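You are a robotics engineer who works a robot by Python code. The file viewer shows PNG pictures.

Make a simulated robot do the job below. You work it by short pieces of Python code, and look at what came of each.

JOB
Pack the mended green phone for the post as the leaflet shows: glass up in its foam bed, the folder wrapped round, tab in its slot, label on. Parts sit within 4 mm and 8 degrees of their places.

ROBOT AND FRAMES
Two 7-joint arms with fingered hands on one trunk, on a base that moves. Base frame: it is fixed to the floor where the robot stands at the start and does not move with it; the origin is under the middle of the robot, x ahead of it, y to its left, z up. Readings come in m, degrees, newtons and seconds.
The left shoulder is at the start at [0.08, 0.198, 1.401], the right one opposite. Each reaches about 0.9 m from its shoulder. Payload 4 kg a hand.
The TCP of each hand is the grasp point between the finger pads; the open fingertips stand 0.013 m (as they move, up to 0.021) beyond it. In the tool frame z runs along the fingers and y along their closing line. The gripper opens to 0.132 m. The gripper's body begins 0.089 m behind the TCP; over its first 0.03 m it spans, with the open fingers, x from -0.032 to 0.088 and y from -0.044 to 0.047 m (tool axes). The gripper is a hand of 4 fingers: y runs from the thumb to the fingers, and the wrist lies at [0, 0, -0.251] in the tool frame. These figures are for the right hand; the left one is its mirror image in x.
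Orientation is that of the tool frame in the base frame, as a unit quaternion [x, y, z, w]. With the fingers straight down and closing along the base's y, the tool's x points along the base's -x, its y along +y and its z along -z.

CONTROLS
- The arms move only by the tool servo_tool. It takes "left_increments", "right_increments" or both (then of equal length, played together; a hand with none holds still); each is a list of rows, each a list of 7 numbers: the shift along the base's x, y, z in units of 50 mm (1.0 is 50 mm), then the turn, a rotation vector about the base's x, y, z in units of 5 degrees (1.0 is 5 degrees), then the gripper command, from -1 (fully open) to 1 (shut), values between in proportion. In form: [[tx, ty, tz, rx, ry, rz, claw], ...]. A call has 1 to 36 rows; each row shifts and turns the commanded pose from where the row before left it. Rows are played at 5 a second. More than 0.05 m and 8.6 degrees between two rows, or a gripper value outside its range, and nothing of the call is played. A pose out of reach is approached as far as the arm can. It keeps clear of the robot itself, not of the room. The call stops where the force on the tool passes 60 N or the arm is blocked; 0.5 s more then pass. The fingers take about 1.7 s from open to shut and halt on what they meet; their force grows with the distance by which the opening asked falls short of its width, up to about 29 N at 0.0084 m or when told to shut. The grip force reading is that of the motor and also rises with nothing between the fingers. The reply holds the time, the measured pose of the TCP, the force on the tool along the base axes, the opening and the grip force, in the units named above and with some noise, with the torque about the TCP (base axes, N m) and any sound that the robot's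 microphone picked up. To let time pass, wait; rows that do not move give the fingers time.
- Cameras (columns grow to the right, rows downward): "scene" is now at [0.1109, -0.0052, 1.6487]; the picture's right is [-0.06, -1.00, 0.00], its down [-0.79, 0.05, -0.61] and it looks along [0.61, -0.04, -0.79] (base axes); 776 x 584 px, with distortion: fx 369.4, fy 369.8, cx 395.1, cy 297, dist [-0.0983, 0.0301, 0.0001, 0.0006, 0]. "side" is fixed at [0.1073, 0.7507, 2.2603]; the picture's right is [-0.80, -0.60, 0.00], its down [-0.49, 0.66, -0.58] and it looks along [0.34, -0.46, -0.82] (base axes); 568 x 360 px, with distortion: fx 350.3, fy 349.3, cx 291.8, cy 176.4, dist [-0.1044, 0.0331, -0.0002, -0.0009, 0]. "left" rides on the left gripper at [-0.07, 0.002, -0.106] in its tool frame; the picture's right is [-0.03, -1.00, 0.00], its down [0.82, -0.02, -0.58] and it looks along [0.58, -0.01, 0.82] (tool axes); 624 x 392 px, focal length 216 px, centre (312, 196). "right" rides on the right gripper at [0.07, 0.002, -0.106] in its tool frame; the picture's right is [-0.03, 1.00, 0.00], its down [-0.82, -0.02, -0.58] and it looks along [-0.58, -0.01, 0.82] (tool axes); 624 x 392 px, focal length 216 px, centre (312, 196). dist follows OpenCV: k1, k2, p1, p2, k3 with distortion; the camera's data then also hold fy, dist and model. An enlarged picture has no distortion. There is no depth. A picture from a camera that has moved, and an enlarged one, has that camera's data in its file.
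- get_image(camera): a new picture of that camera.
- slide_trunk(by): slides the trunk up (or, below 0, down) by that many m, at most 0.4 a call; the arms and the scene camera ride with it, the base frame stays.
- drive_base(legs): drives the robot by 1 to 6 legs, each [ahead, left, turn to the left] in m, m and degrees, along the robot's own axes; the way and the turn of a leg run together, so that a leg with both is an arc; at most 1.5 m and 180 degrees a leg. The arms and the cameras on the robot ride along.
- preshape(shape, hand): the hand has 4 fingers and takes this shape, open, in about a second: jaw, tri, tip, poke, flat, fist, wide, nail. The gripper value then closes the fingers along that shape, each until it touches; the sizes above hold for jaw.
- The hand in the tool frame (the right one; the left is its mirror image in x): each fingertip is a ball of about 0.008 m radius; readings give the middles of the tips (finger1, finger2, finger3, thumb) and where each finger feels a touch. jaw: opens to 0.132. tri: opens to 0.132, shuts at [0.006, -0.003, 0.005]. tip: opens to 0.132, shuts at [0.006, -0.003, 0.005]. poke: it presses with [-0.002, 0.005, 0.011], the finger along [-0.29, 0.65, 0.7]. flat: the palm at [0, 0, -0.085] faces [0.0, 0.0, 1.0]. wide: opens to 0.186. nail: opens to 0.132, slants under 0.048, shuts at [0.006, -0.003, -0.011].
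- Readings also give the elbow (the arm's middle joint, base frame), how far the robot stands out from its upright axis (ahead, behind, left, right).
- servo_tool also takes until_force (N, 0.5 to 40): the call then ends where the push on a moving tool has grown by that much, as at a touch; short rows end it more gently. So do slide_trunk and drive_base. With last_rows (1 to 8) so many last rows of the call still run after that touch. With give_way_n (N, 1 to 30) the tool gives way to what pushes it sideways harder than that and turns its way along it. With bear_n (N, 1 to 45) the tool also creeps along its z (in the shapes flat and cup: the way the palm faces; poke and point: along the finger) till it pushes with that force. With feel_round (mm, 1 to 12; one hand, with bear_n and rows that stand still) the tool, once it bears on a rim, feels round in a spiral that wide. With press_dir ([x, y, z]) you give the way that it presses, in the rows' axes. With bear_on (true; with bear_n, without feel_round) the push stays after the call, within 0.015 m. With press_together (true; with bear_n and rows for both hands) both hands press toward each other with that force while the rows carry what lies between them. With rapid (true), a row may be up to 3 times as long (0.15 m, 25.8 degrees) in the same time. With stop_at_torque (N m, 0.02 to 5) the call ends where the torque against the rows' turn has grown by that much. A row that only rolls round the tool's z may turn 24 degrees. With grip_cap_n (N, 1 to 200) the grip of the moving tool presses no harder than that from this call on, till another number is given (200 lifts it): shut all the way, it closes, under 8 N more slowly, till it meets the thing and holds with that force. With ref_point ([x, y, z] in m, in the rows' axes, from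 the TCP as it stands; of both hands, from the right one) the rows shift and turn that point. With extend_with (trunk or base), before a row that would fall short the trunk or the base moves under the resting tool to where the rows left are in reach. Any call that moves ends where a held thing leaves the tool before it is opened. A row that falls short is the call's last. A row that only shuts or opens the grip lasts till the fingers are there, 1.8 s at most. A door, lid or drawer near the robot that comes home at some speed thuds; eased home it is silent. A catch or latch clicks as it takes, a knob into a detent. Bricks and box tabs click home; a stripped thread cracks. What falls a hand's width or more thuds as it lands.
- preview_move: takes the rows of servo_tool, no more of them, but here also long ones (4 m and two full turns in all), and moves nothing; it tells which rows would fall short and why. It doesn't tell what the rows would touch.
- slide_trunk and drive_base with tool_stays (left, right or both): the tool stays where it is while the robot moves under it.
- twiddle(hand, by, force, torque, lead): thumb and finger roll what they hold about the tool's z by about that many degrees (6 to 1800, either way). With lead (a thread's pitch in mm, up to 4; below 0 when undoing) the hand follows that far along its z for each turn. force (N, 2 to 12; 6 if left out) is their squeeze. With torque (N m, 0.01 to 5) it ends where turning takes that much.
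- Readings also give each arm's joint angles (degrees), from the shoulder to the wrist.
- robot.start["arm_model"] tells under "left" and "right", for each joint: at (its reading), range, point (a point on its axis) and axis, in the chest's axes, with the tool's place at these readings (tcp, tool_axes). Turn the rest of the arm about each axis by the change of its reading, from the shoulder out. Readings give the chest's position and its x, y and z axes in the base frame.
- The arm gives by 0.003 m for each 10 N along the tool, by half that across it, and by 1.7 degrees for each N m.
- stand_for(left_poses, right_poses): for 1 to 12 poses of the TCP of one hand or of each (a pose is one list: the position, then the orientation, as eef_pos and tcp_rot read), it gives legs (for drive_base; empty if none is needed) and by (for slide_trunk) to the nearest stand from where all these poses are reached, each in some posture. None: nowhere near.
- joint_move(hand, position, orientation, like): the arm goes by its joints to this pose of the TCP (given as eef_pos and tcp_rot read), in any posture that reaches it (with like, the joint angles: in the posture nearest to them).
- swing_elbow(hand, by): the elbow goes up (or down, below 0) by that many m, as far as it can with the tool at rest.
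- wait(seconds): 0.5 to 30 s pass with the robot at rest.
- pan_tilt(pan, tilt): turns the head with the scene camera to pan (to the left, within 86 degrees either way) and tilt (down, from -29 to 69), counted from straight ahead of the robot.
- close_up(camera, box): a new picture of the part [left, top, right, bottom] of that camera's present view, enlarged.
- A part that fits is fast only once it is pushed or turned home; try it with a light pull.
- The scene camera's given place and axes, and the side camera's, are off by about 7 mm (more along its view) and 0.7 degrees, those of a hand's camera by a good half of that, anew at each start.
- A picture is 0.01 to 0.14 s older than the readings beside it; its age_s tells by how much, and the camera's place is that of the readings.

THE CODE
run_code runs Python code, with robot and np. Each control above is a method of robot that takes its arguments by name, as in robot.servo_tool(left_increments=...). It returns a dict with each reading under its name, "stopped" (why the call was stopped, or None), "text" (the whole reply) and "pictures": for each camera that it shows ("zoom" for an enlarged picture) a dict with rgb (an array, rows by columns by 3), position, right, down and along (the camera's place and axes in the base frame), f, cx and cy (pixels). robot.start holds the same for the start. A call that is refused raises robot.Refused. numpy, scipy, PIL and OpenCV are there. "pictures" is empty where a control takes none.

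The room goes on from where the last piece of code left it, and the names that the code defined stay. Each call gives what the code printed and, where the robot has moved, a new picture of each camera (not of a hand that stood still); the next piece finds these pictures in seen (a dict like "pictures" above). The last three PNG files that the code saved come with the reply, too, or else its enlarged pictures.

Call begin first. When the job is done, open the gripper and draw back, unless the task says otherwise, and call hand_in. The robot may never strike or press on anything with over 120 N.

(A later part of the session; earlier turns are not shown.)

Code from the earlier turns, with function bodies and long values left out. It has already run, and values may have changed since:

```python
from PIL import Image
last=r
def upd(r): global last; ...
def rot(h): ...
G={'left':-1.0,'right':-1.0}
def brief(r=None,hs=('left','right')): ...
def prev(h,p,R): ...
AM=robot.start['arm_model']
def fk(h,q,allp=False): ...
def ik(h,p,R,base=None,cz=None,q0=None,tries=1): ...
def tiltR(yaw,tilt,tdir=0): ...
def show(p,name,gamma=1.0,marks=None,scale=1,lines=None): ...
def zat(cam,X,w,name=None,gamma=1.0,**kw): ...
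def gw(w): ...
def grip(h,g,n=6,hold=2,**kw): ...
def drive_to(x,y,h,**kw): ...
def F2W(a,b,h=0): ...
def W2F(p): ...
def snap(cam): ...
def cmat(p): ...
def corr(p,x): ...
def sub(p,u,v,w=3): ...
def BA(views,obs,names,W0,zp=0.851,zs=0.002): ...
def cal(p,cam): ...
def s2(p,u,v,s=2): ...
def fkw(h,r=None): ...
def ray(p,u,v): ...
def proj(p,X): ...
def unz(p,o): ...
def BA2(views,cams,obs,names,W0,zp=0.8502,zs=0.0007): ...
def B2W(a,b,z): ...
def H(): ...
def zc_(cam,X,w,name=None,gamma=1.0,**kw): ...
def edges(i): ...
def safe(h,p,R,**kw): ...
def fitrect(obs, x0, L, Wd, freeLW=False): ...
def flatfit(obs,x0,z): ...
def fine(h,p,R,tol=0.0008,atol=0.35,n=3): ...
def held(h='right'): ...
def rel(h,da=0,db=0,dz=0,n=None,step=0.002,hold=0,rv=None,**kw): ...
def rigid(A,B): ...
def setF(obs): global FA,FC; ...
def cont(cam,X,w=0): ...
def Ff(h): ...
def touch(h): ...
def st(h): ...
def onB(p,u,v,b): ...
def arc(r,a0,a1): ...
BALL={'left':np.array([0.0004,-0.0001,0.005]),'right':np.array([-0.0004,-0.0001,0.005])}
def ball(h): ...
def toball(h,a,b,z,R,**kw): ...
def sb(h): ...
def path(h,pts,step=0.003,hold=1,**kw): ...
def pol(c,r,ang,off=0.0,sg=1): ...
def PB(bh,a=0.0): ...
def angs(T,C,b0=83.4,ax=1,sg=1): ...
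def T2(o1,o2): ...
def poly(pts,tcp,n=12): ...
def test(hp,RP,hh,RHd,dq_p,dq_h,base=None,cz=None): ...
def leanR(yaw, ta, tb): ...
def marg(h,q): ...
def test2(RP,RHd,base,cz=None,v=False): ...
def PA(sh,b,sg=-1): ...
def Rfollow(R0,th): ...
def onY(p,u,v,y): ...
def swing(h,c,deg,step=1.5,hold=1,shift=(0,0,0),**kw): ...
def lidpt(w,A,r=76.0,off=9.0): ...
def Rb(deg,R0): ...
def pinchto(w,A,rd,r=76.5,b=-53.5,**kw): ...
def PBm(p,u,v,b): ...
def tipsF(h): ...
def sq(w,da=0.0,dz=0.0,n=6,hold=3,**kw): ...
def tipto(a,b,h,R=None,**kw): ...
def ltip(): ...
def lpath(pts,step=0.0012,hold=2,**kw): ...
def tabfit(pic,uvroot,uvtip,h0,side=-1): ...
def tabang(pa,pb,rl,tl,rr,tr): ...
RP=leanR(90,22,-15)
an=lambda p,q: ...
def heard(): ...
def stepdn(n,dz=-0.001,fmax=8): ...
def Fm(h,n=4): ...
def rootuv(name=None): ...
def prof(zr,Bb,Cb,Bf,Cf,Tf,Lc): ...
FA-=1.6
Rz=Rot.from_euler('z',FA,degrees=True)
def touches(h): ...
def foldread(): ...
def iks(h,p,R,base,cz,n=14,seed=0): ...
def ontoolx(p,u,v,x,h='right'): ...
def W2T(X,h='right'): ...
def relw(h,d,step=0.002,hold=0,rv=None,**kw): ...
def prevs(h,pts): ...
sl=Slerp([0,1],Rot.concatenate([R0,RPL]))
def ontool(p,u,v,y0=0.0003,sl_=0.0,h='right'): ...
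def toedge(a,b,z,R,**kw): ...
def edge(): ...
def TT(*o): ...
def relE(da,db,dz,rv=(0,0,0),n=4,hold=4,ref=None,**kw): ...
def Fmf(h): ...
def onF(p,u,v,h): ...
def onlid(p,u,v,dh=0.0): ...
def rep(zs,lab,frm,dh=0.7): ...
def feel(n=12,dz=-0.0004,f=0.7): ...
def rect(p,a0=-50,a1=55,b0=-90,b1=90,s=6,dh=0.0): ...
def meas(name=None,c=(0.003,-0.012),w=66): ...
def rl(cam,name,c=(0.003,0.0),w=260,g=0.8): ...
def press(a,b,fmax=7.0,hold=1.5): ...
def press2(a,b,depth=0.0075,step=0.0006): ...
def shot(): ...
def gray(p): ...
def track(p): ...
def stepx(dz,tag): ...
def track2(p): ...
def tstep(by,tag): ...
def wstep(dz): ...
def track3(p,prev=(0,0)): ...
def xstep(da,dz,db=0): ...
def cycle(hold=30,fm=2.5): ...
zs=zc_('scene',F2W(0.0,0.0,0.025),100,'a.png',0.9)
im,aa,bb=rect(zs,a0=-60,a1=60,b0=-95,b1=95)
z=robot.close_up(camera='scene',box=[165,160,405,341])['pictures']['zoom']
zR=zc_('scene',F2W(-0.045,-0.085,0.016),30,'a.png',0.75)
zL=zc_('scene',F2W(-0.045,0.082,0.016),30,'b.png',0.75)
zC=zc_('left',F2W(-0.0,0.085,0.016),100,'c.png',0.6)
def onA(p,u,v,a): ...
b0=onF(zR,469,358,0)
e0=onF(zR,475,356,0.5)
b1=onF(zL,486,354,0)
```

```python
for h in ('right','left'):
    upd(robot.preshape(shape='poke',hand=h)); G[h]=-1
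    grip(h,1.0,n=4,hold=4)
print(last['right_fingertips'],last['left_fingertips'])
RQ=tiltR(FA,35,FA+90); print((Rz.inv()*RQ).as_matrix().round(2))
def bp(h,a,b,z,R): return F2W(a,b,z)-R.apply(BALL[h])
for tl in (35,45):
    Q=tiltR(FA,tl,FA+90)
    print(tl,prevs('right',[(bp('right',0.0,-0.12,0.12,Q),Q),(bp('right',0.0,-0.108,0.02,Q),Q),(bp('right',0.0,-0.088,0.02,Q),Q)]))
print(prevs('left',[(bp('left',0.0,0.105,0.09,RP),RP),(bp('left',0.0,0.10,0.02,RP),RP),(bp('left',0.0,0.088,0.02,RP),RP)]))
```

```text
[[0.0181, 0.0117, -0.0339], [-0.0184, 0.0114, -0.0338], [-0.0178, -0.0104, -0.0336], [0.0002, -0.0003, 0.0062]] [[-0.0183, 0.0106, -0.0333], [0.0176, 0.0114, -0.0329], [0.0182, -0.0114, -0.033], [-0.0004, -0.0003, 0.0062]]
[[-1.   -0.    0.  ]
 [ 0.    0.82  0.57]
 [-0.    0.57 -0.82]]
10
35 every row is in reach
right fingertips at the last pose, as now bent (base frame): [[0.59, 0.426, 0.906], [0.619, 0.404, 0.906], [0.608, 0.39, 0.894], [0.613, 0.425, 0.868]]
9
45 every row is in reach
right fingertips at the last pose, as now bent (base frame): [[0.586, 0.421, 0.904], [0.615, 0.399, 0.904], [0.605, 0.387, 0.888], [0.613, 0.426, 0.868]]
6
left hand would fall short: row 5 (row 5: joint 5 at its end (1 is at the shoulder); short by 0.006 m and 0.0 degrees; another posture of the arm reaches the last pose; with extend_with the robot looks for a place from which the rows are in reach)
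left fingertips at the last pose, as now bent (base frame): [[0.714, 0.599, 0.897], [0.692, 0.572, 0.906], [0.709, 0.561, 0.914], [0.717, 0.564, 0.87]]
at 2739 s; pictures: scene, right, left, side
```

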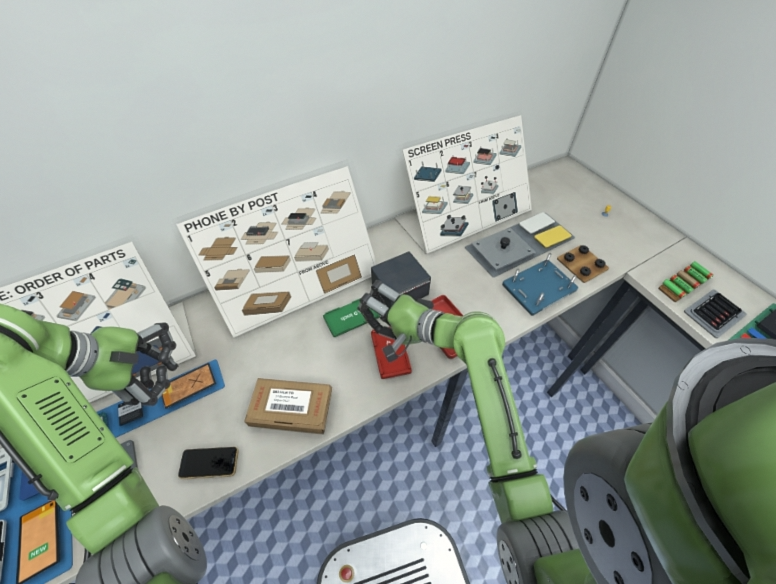

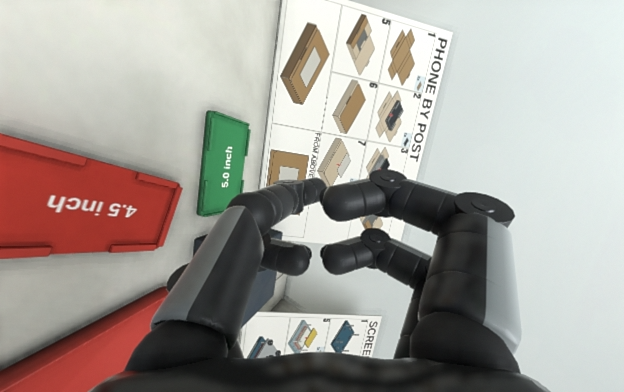

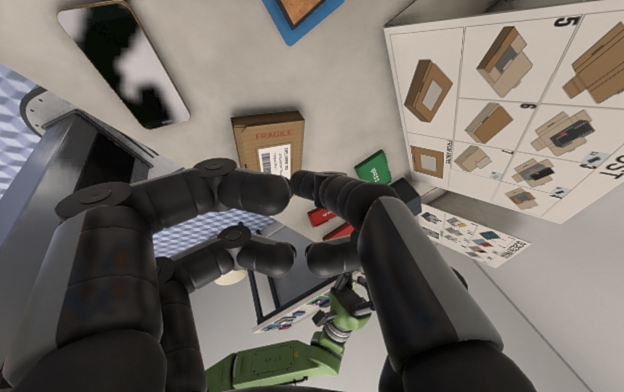

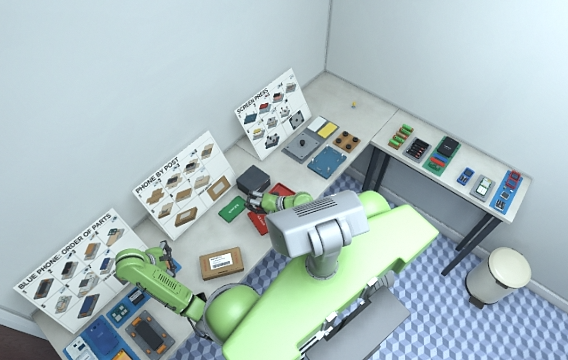

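```python
print(last['left_joint angles'],AM['left']['range'])
for yw,ta,tb in [(90,22,-22),(90,28,-15),(90,28,-22),(90,16,-22),(90,22,-8),(80,22,-15),(100,22,-15),(90,16,-15)]:
    Q=leanR(yw,ta,tb)
    t=prevs('left',[(bp('left',0.0,0.105,0.09,Q),Q),(bp('left',0.0,0.10,0.02,Q),Q),(bp('left',0.0,0.088,0.02,Q),Q)])
    print(yw,ta,tb,t.split('\n')[0][:90],ik('left',bp('left',0.0,0.095,0.02,Q),Q)[:2])
```

```text
[24.6, -11.9, 65.0, 72.7, 138.2, 160.3, -101.1] [[-107.0, 107.0], [-66.0, 124.0], [-26.0, 95.0], [2.0, 147.0], [-164.0, 164.0], [-164.0, 164.0], [-172.0, 172.0]]
6
90 22 -22 left hand would fall short: row 5 (row 5: joint 5 at its end (1 is at the shoulder); short (np.float64(0.057), array([ 17.,  16., -12., 100., 163., 126., -78.]))
6
90 28 -15 left hand would fall short: row 4, 5 (row 4: joint 5 at its end (1 is at the shoulder); sh (np.float64(0.1145), array([ 14.,  10., -12., 108., 163., 116., -71.]))
6
90 28 -22 left hand would fall short: row 3, 4, 5 (row 3: joint 5 at its end (1 is at the shoulder); (np.float64(0.1462), array([ 16.,  14., -12., 103., 163., 124., -77.]))
6
90 16 -22 every row is in reach (np.float64(0.0), array([ 16.,   1.,  23.,  75., 163., 125., -78.]))
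6
90 22 -8 every row is in reach (np.float64(0.0), array([ 12.,  -7.,  18.,  93., 163., 110., -67.]))
6
80 22 -15 left hand would fall short: row 5 (row 5: joint 5 at its end (1 is at the shoulder); short (np.float64(0.0232), array([ 15.,  12., -12., 106., 163., 119., -83.]))
6
100 22 -15 left hand would fall short: row 5 (row 5: joint 5 at its end (1 is at the shoulder); short (np.float64(0.0232), array([ 15.,  12., -12., 106., 163., 119., -63.]))
6
90 16 -15 every row is in reach (np.float64(0.0), array([ 13., -10.,  40.,  69., 163., 116., -72.]))
at 2739 s; pictures: scene, side
```

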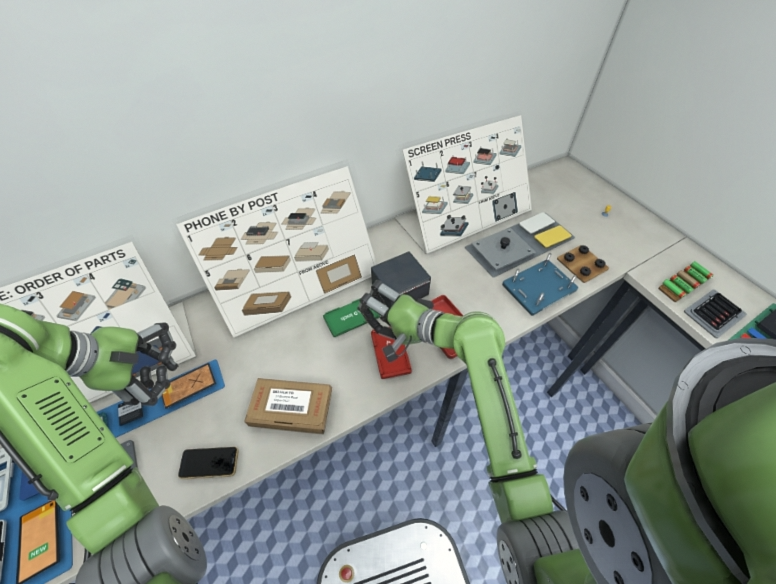

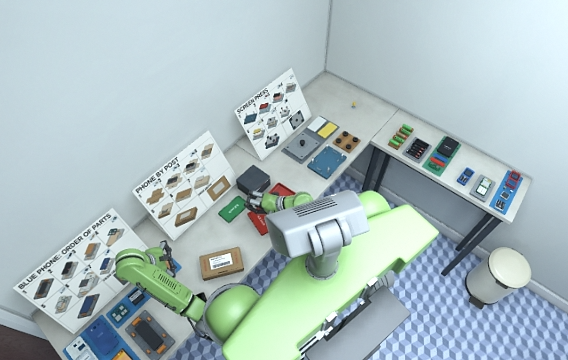

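```python
RL=leanR(90,10,-15)
toball('left',0.0,0.105,0.09,RL,step=0.02)
toball('left',0.0,0.102,0.045,RL,step=0.01)
toball('left',0.0,0.102,0.020,RL,step=0.005,hold=3,until_force=3)
print('L',(ball('left')*1000).round(1),Ff('left'),touch('left'),last['left_joint angles'])
toball('right',0.0,-0.12,0.12,RQ,step=0.02,astep=4)
toball('right',0.0,-0.108,0.05,RQ,step=0.01)
toball('right',0.0,-0.108,0.020,RQ,step=0.005,hold=3,until_force=3)
print('R',(ball('right')*1000).round(1),Ff('right'),touch('right'),last['right_joint angles'],last['right_elbow'],heard())
zr=zc_('right',F2W(-0.03,-0.07,0.02),260,'a.png',0.75)
zs=zc_('scene',F2W(0.0,0.0,0.025),130,'b.png',0.9)
zl=zc_('left',F2W(0.0,0.085,0.02),300,'c.png',0.75)
```

```text
L [ -0.1 101.3  20.6] [-0.5 -0.5  0. ] [] [11.6, -2.8, 34.5, 68.9, 154.4, 124.9, -74.5]
R [  -0.1 -105.9   18.8] [ 0.3 -0.   0.1] [] [-14.3, -34.4, 51.6, 76.1, 53.9, -86.1, -31.9] [0.2017, 0.2949, 1.0968] []
at 2751 s; pictures: scene, right, left, side, a.png, b.png, c.png
```

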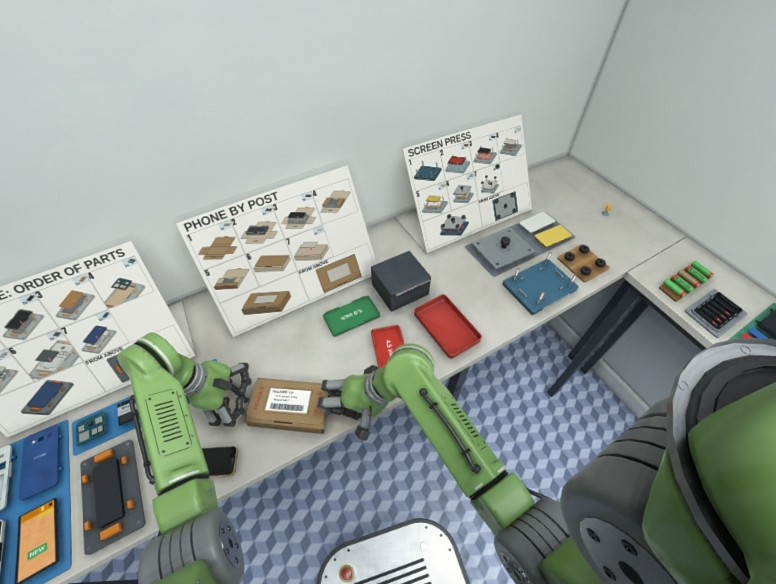

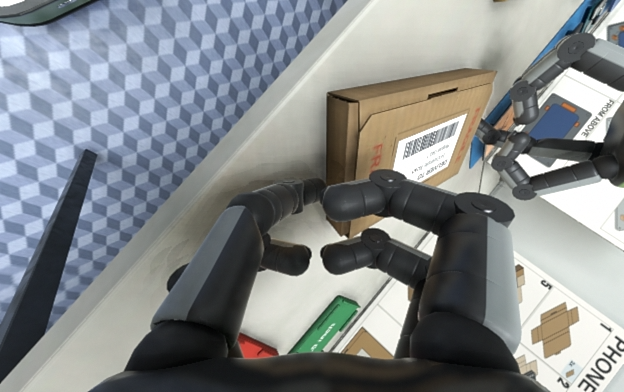

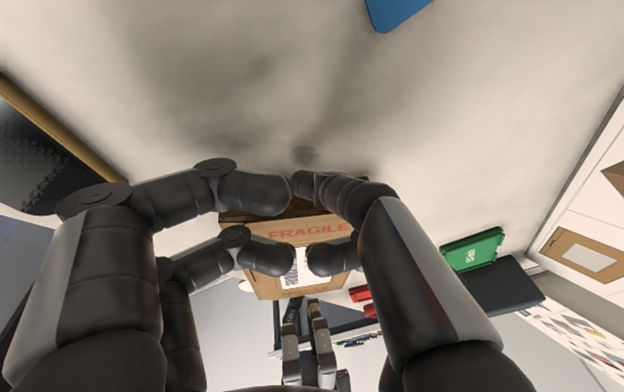

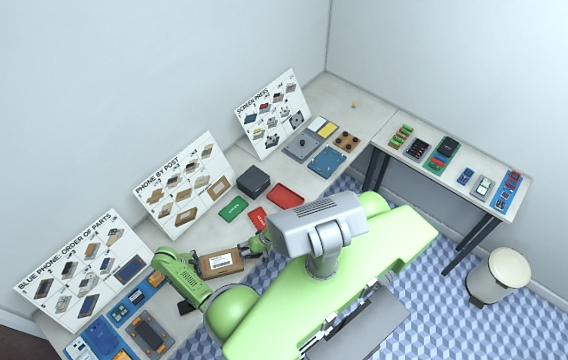

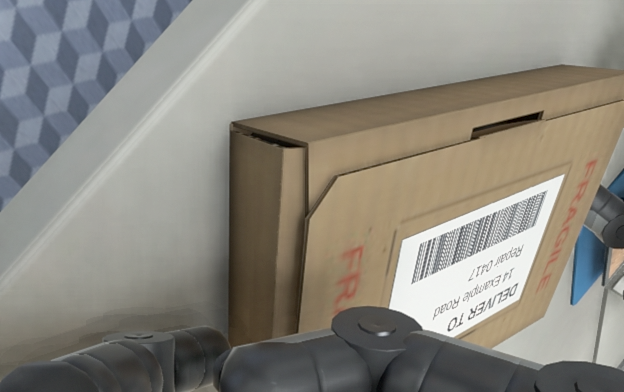

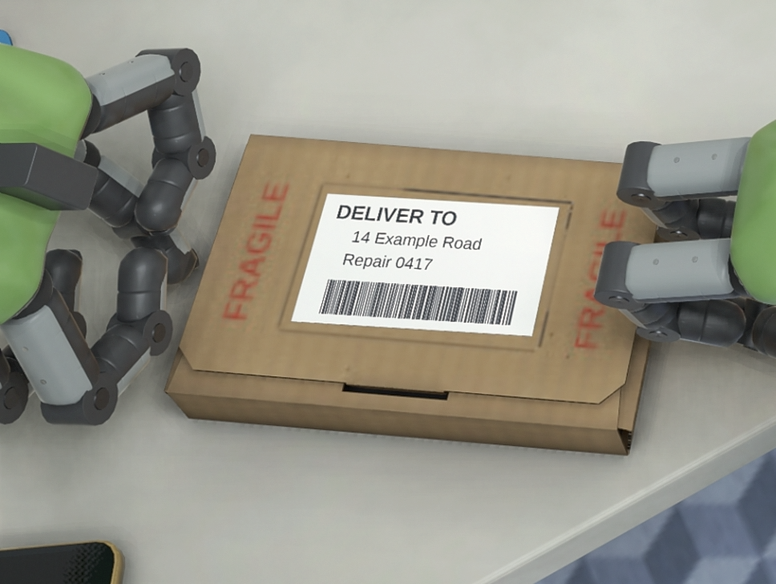

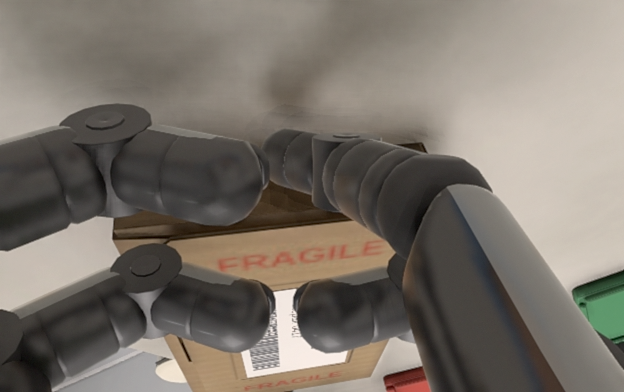

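```python
def stat(tag=''):
    print(tag,'L',(ball('left')*1000).round(1),Fmf('left'),bool(touch('left')),'| R',(ball('right')*1000).round(1),Fmf('right'),bool(touch('right')),heard())
rel('left',0,-0.005,0,step=0.002,hold=4); stat()
for i in range(9):
    rel('left',0,-0.0008,0,step=0.002,hold=4); stat('l')
    if touch('left') or Fmf('left')[1]>0.6: break
print(touch('left'))
rel('right',0,0.005,0.001,step=0.002,hold=4); stat()
for i in range(9):
    rel('right',0,0.0008,0,step=0.002,hold=4); stat('r')
    if touch('right') or Fmf('right')[1]<-0.6: break
print(touch('right'))
zr=zc_('right',F2W(-0.04,-0.06,0.02),200,'a.png',0.75)
zs=zc_('scene',F2W(-0.02,0.0,0.02),100,'b.png',0.9)
```

```text
L [-1.4 96.2 19. ] [ 0.  -0.1  0.2] False | R [  -0.2 -106.    18.9] [-0.1  0.2  0. ] False []
l L [-1.4 96.2 19. ] [ 0.  -0.1  0. ] False | R [  -0.2 -106.    18.9] [-0.  -0.2  0. ] False []
l L [-1.2 95.9 19.4] [ 0.3  0.  -0. ] False | R [  -0.2 -106.    18.9] [ 0.1 -0.2  0.1] False []
l L [-1.3 95.8 19.4] [0. 0. 0.] False | R [  -0.2 -106.    18.9] [-0.2  0.1 -0.1] False []
l L [-1.7 93.3 18.2] [-0.2  0.3  0.2] True | R [  -0.3 -105.9   18.9] [-0. -0.  0.] False []
['left_touch: [-, -, -, [0.0072, -0.0008, 0.0129]]']
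 L [-1.8 93.3 18.1] [0.2 0.4 0.1] True | R [   0.1 -101.2   20.6] [ 0.  -0.2 -0. ] False []
r L [-1.8 93.1 18.1] [-0.3 -0.   0.1] False | R [ -1.  -99.9  20.3] [-0.1  0.3  0.4] False []
r L [-1.8 93.2 18.1] [-0.  -0.3  0.1] False | R [  0.8 -99.6  20. ] [ 0.1 -0.  -0.2] False []
r L [-1.8 93.2 18.1] [-0.1  0.2 -0.4] False | R [  0.  -98.9  19.1] [0.  0.1 0.1] False []
r L [-1.8 93.2 18.1] [-0.1 -0.   0.1] False | R [ -0.7 -99.   20. ] [0.2 0.1 0.1] False []
r L [-1.8 93.2 18.1] [ 0.   0.3 -0.1] False | R [  0.1 -97.5  19.5] [-0.   0.3 -0.2] False []
r L [-1.8 93.2 18.1] [0.3 0.4 0.2] False | R [ -0.5 -98.2  20.1] [-0.2 -0.  -0. ] False []
r L [-1.8 93.2 18.1] [ 0.   0.5 -0.1] False | R [ -0.2 -96.9  19.2] [ 0.  -0.1 -0.2] False []
r L [-1.8 93.2 18.2] [-0.1  0.   0.2] False | R [ -0.5 -95.9  19.6] [-0.1  0.   0.1] False []
r L [-1.8 93.2 18.1] [-0.1  0.4 -0.2] False | R [ -0.7 -95.8  20.4] [ 0.  -0.2  0. ] False []
[]
at 2769 s; pictures: scene, right, left, side, a.png, b.png
```

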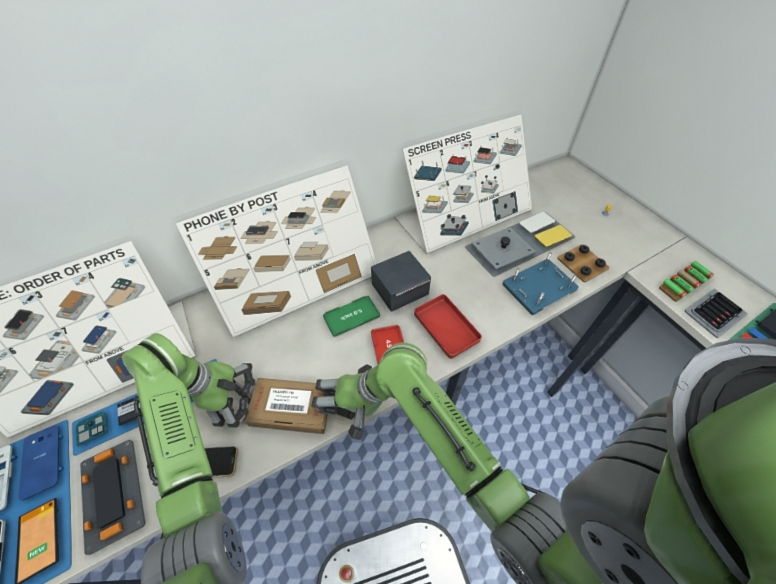

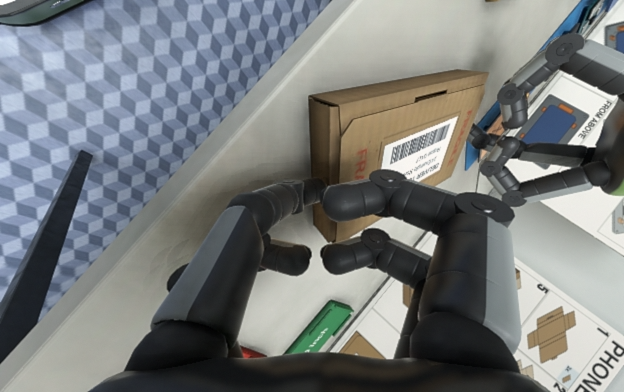

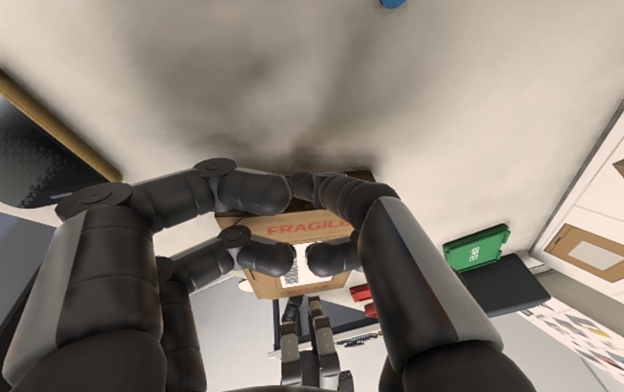

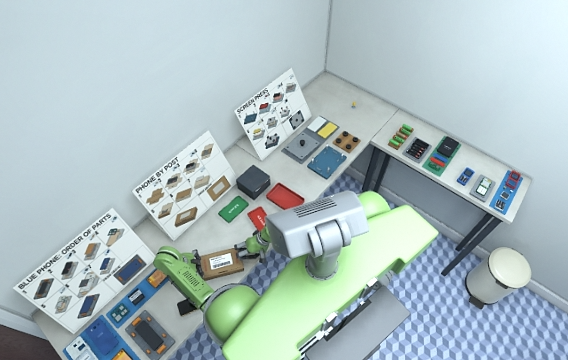

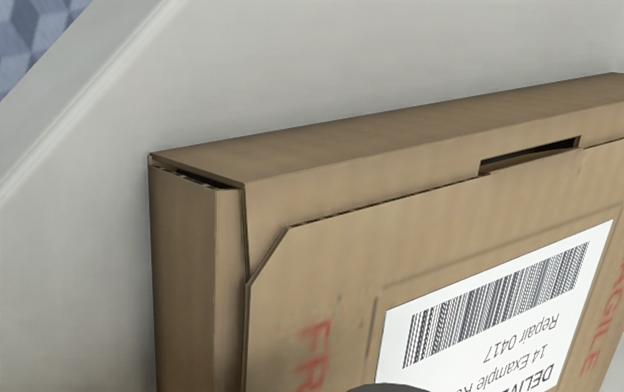

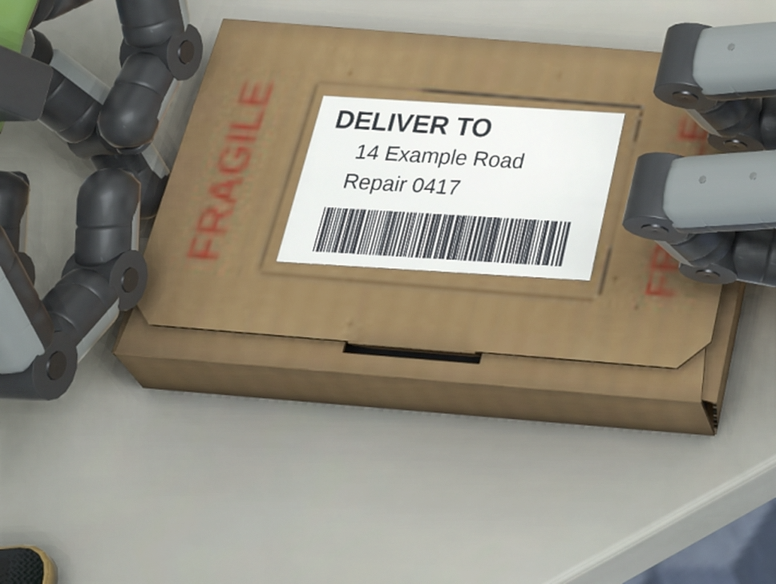

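```python
for i in range(10):
    rel('right',0,0.0008,0,step=0.002,hold=5); stat('r')
    if Fmf('right')[1]<-1.6 or heard(): break
    if i==3: zr=zc_('right',F2W(-0.04,-0.06,0.02),200,'a.png',0.75)
print(touch('right'),touch('left'))
zr=zc_('right',F2W(-0.04,-0.06,0.02),200,'b.png',0.75)
zs=zc_('scene',F2W(-0.02,0.0,0.02),100,'c.png',0.9)
```

```text
r L [-1.8 93.2 18.1] [-0.4  0.4 -0.1] False | R [ -1.  -95.3  19.9] [ 0.4 -0.5 -0. ] True []
r L [-1.8 93.2 18.2] [-0.1  0.2 -0. ] False | R [ -0.2 -93.6  17.8] [-0.1 -0.4  0.1] True []
r L [-1.7 93.1 18.2] [-0.2  0.6  0. ] False | R [ -0.2 -93.7  17.9] [-0.1 -0.7  0.1] True []
r L [-1.8 93.2 18.2] [-0.   0.6  0.2] False | R [ -0.2 -92.4  19.8] [ 0.  -0.6  0.2] True []
r L [-1.8 93.2 18.3] [0.4 0.4 0. ] True | R [ -0.2 -92.6  19.9] [ 0.1 -1.   0. ] True []
r L [-3.  94.7 19. ] [-0.1  1.8 -0.1] True | R [ -0.8 -89.3  20.2] [-0.3 -1.7  0.2] True []
['right_touch: [-, -, -, [-0.0005, 0.0037, 0.0092]]'] ['left_touch: [-, -, -, [0.008, -0.002, 0.013]]']
at 2777 s; pictures: scene, right, side, a.png, b.png, c.png
```

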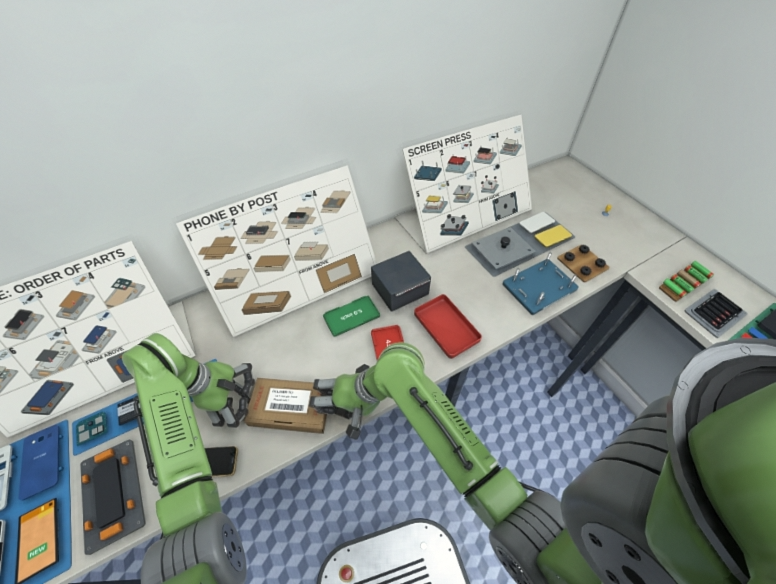

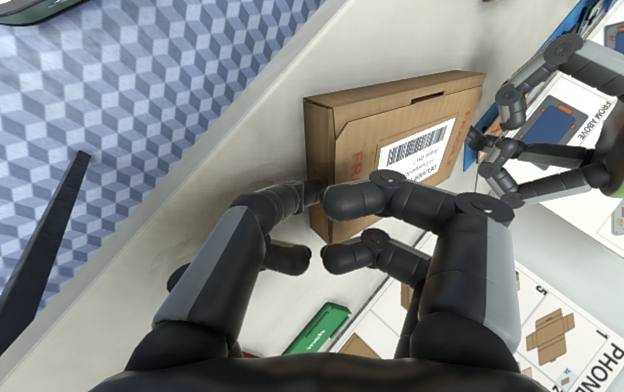

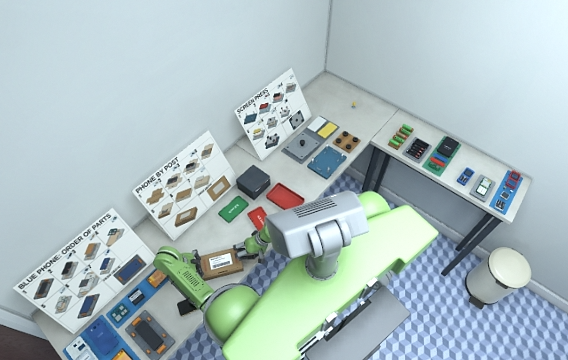

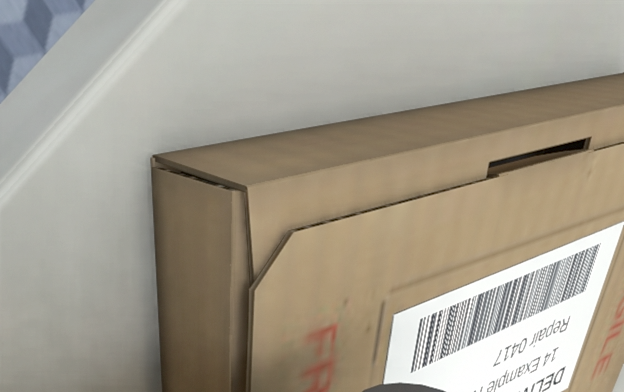

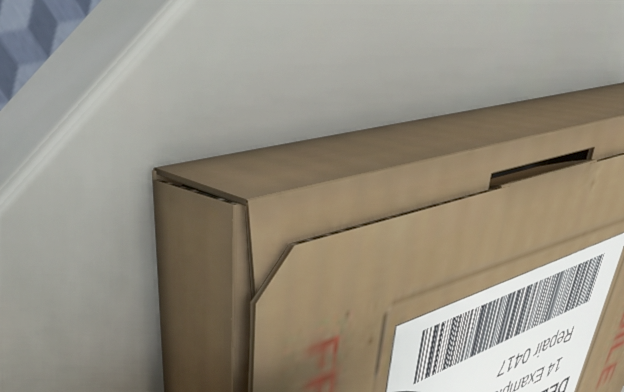

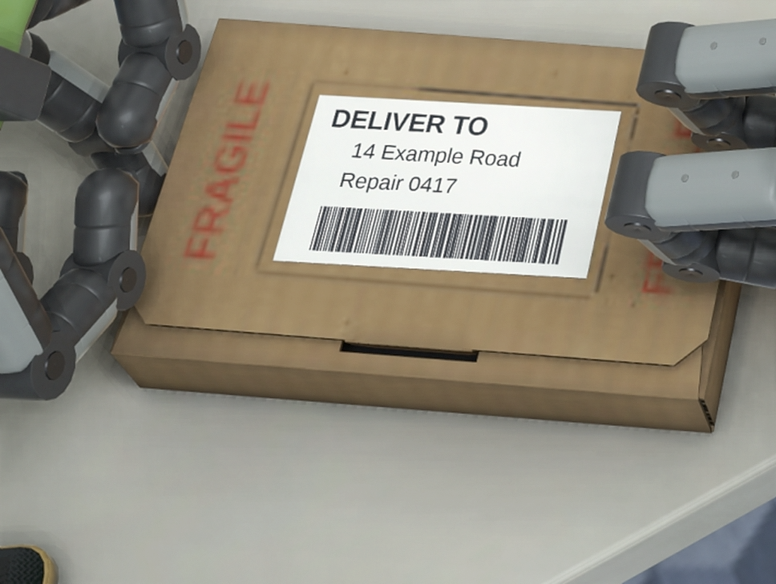

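```python
rel('right',0,0.0008,0,step=0.002,hold=5); stat('more')
for i in range(2):
    upd(robot.wait(seconds=30)); stat('hold')
zr=zc_('right',F2W(-0.04,-0.06,0.02),200,'a.png',0.75)
hs=[]
for i in range(8):
    rel('right',0,-0.001,0,step=0.0005,hold=2); hs+=heard()
for i in range(4):
    rel('left',0,0.001,0,step=0.0005,hold=2); hs+=heard()
rel('right',0,-0.006,0,step=0.002); rel('left',0,0.005,0,step=0.002,hold=3); stat('off'); print(hs)
zr=zc_('right',F2W(-0.04,-0.06,0.02),200,'b.png',0.75)
zR=zc_('scene',F2W(-0.045,-0.085,0.016),30,'c.png',0.75)
```

```text
more L [-2.7 94.6 18.9] [ 0.   2.4 -0.1] True | R [ -0.5 -89.2  18.3] [ 0.1 -2.6  0.4] True []
hold L [-0.9 94.6 20.1] [0.1 3.3 0.1] True | R [  0.9 -90.   20.2] [-0.1 -3.3  0. ] True []
hold L [-1.  94.3 18.1] [0.1 3.2 0. ] True | R [  0.9 -89.9  20.3] [-0.1 -3.2  0. ] True []
off L [ -2.5 102.5  19.4] [-0.2  0.2  0.2] False | R [  -1.1 -103.8   19.6] [-0.1  0.1 -0.2] False []
[]
at 2853 s; pictures: scene, right, left, side, a.png, b.png, c.png
```

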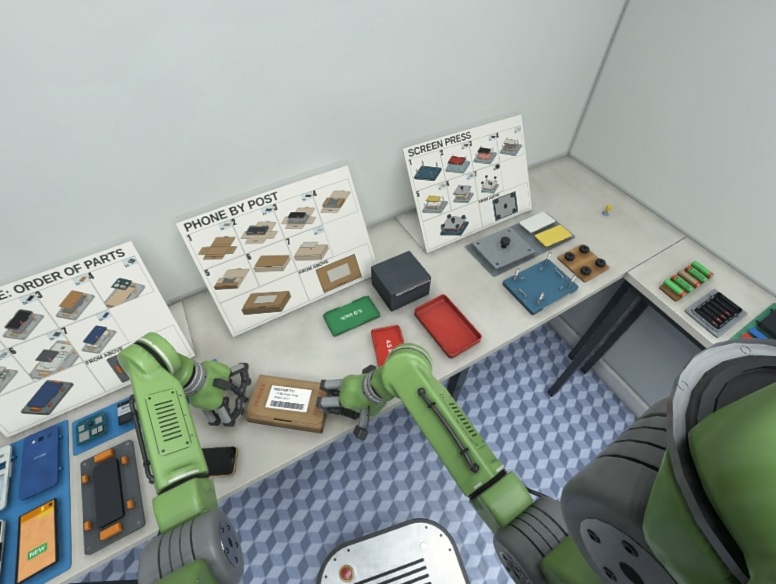

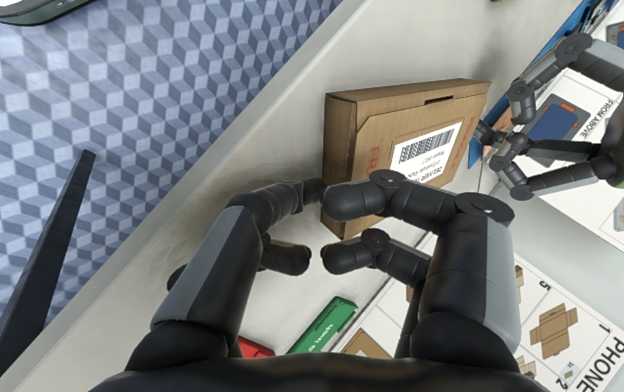

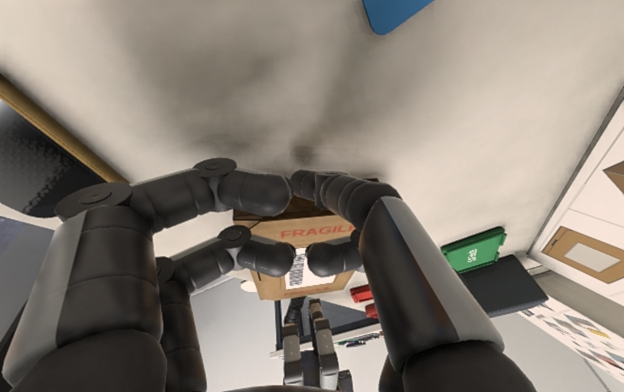

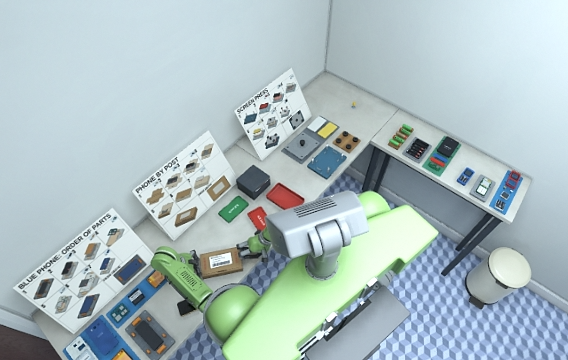

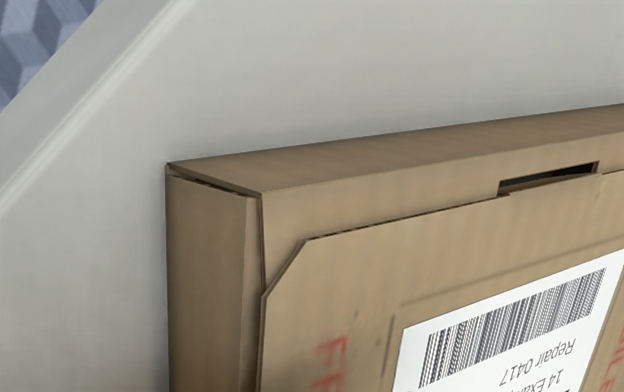

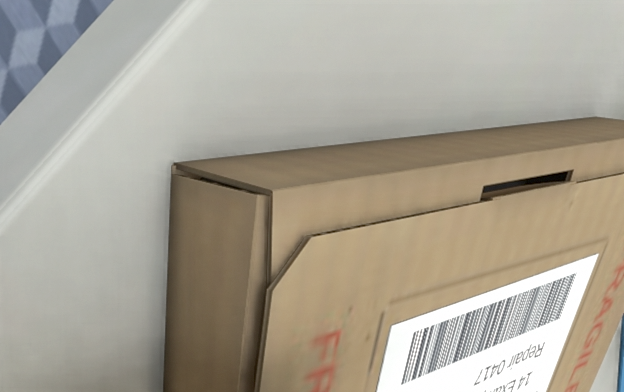

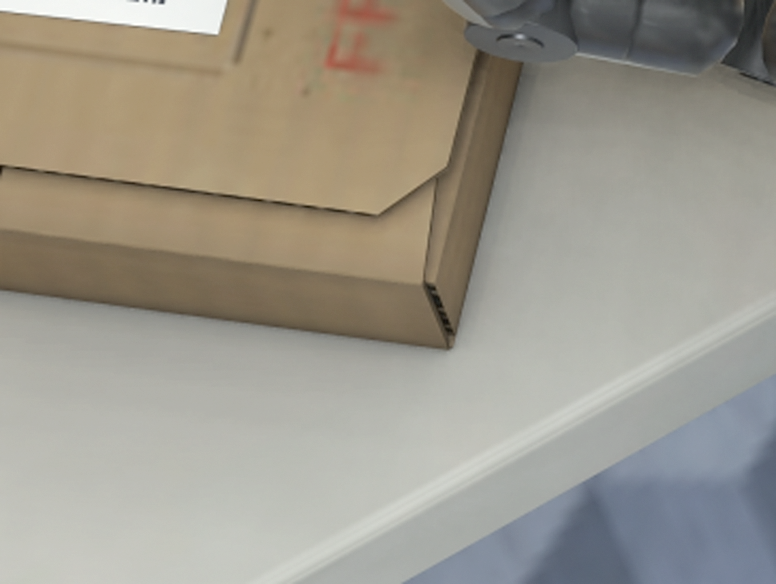

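```python
rel('right',0,-0.01,0.035,step=0.006)
rel('left',0,0.003,0.05,step=0.008)
toball('left',-0.02,0.034,0.062,RP,step=0.01,astep=3)
toball('left',-0.02,0.034,0.0425,RP,step=0.003,hold=3); hs=heard()
PT2=F2W(-0.041,0.0,0.030)
zr=zc_('right',PT2,70,'a.png',0.7)
for i in range(18):
    rel('left',0,0,-0.0005,step=0.002,hold=4); hs+=heard()
    if Fmf('left')[2]>2.6: break
print('down',(ball('left')*1000).round(1),Fmf('left'),hs)
zr=zc_('right',PT2,70,'b.png',0.7)
upd(robot.wait(seconds=20)); hs+=heard(); k=0
for i in range(34):
    rel('left',0,0,0.00025,step=0.002,hold=4); hs+=heard()
    k=k+1 if (not touch('left') and Fmf('left')[2]<0.4) else 0
    if k>=3: break
rel('left',0,0,0.003,step=0.0005,hold=3); hs+=heard()
rel('left',0,0,0.02,step=0.004,hold=2); hs+=heard(); print('clicks',hs)
zr=zc_('right',PT2,70,'c.png',0.7)
```

```text
down [-19.7  35.5  41.1] [-0.6 -0.9  3.4] []
clicks []
at 2910 s; pictures: scene, right, left, side, a.png, b.png, c.png
```

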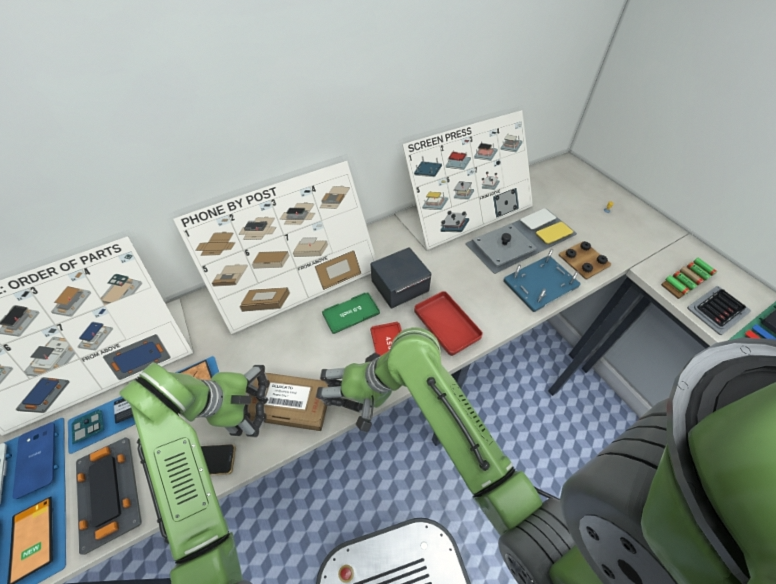

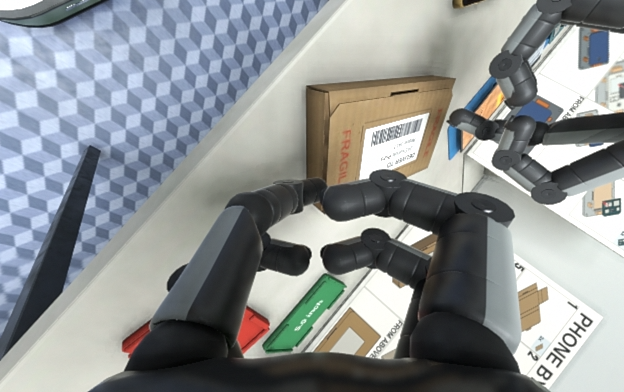

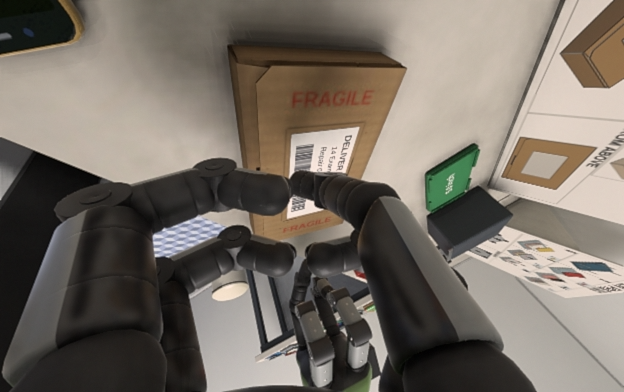

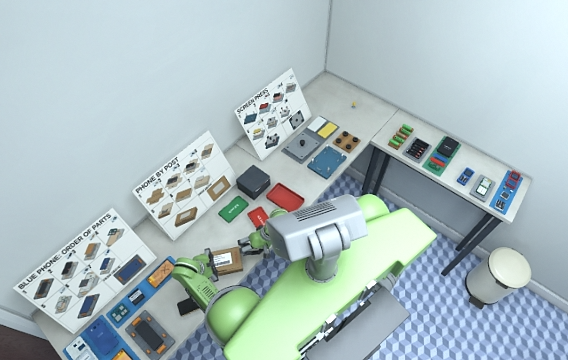

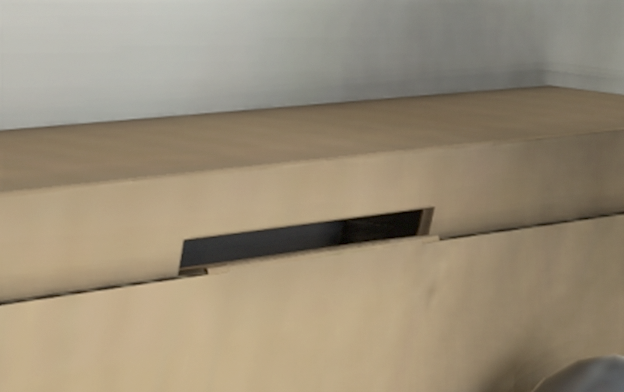

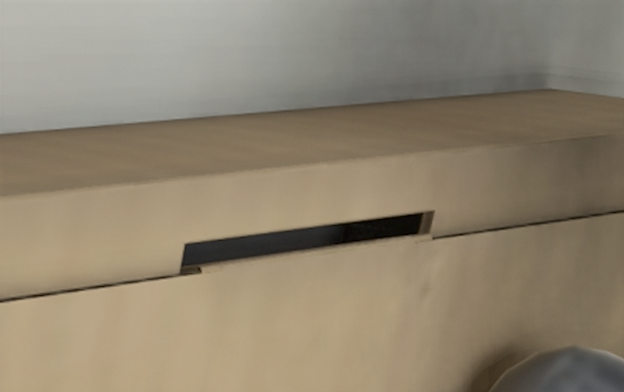

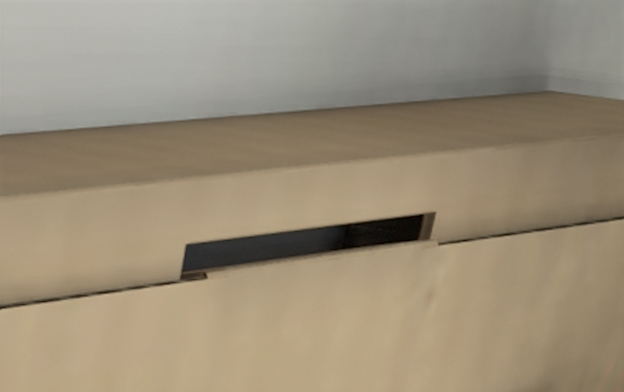

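```python
rel('left',0,0,0.05,step=0.012)
toball('left',-0.03,0.16,0.22,RP,step=0.02,hold=1)
rel('right',0,0,0.05,step=0.012)
pts=[(F2W(0.03,-0.13,0.15),rot('right')),(np.array([0.69,0.28,1.04]),sl(0.5))]
t=prevs('right',pts); print(t.split('\n')[0])
if t.startswith('every'):
    for q,Q in pts: safe('right',q,Q,step=0.015,astep=3)
hs=heard()
for h in ('right','left'):
    upd(robot.preshape(shape='jaw',hand=h)); G[h]=-1; grip(h,-1,n=2,hold=3); hs+=heard()
upd(robot.wait(seconds=30)); hs+=heard()
print(last['left_grip_width'],last['right_grip_width'],touch('left'),touch('right'),hs)
zs=zc_('scene',F2W(0.0,0.0,0.025),100,'a.png',0.9)
im,aa,bb=rect(zs,a0=-60,a1=65,b0=-95,b1=95); Image.fromarray(im).save('b.png')
zC=zc_('left',F2W(0.0,0.03,0.02),150,'c.png',0.7)
```

```text
8
every row is in reach
0.1315 0.1321 [] [] []
at 2954 s; pictures: scene, right, left, side, a.png, b.png, c.png
```

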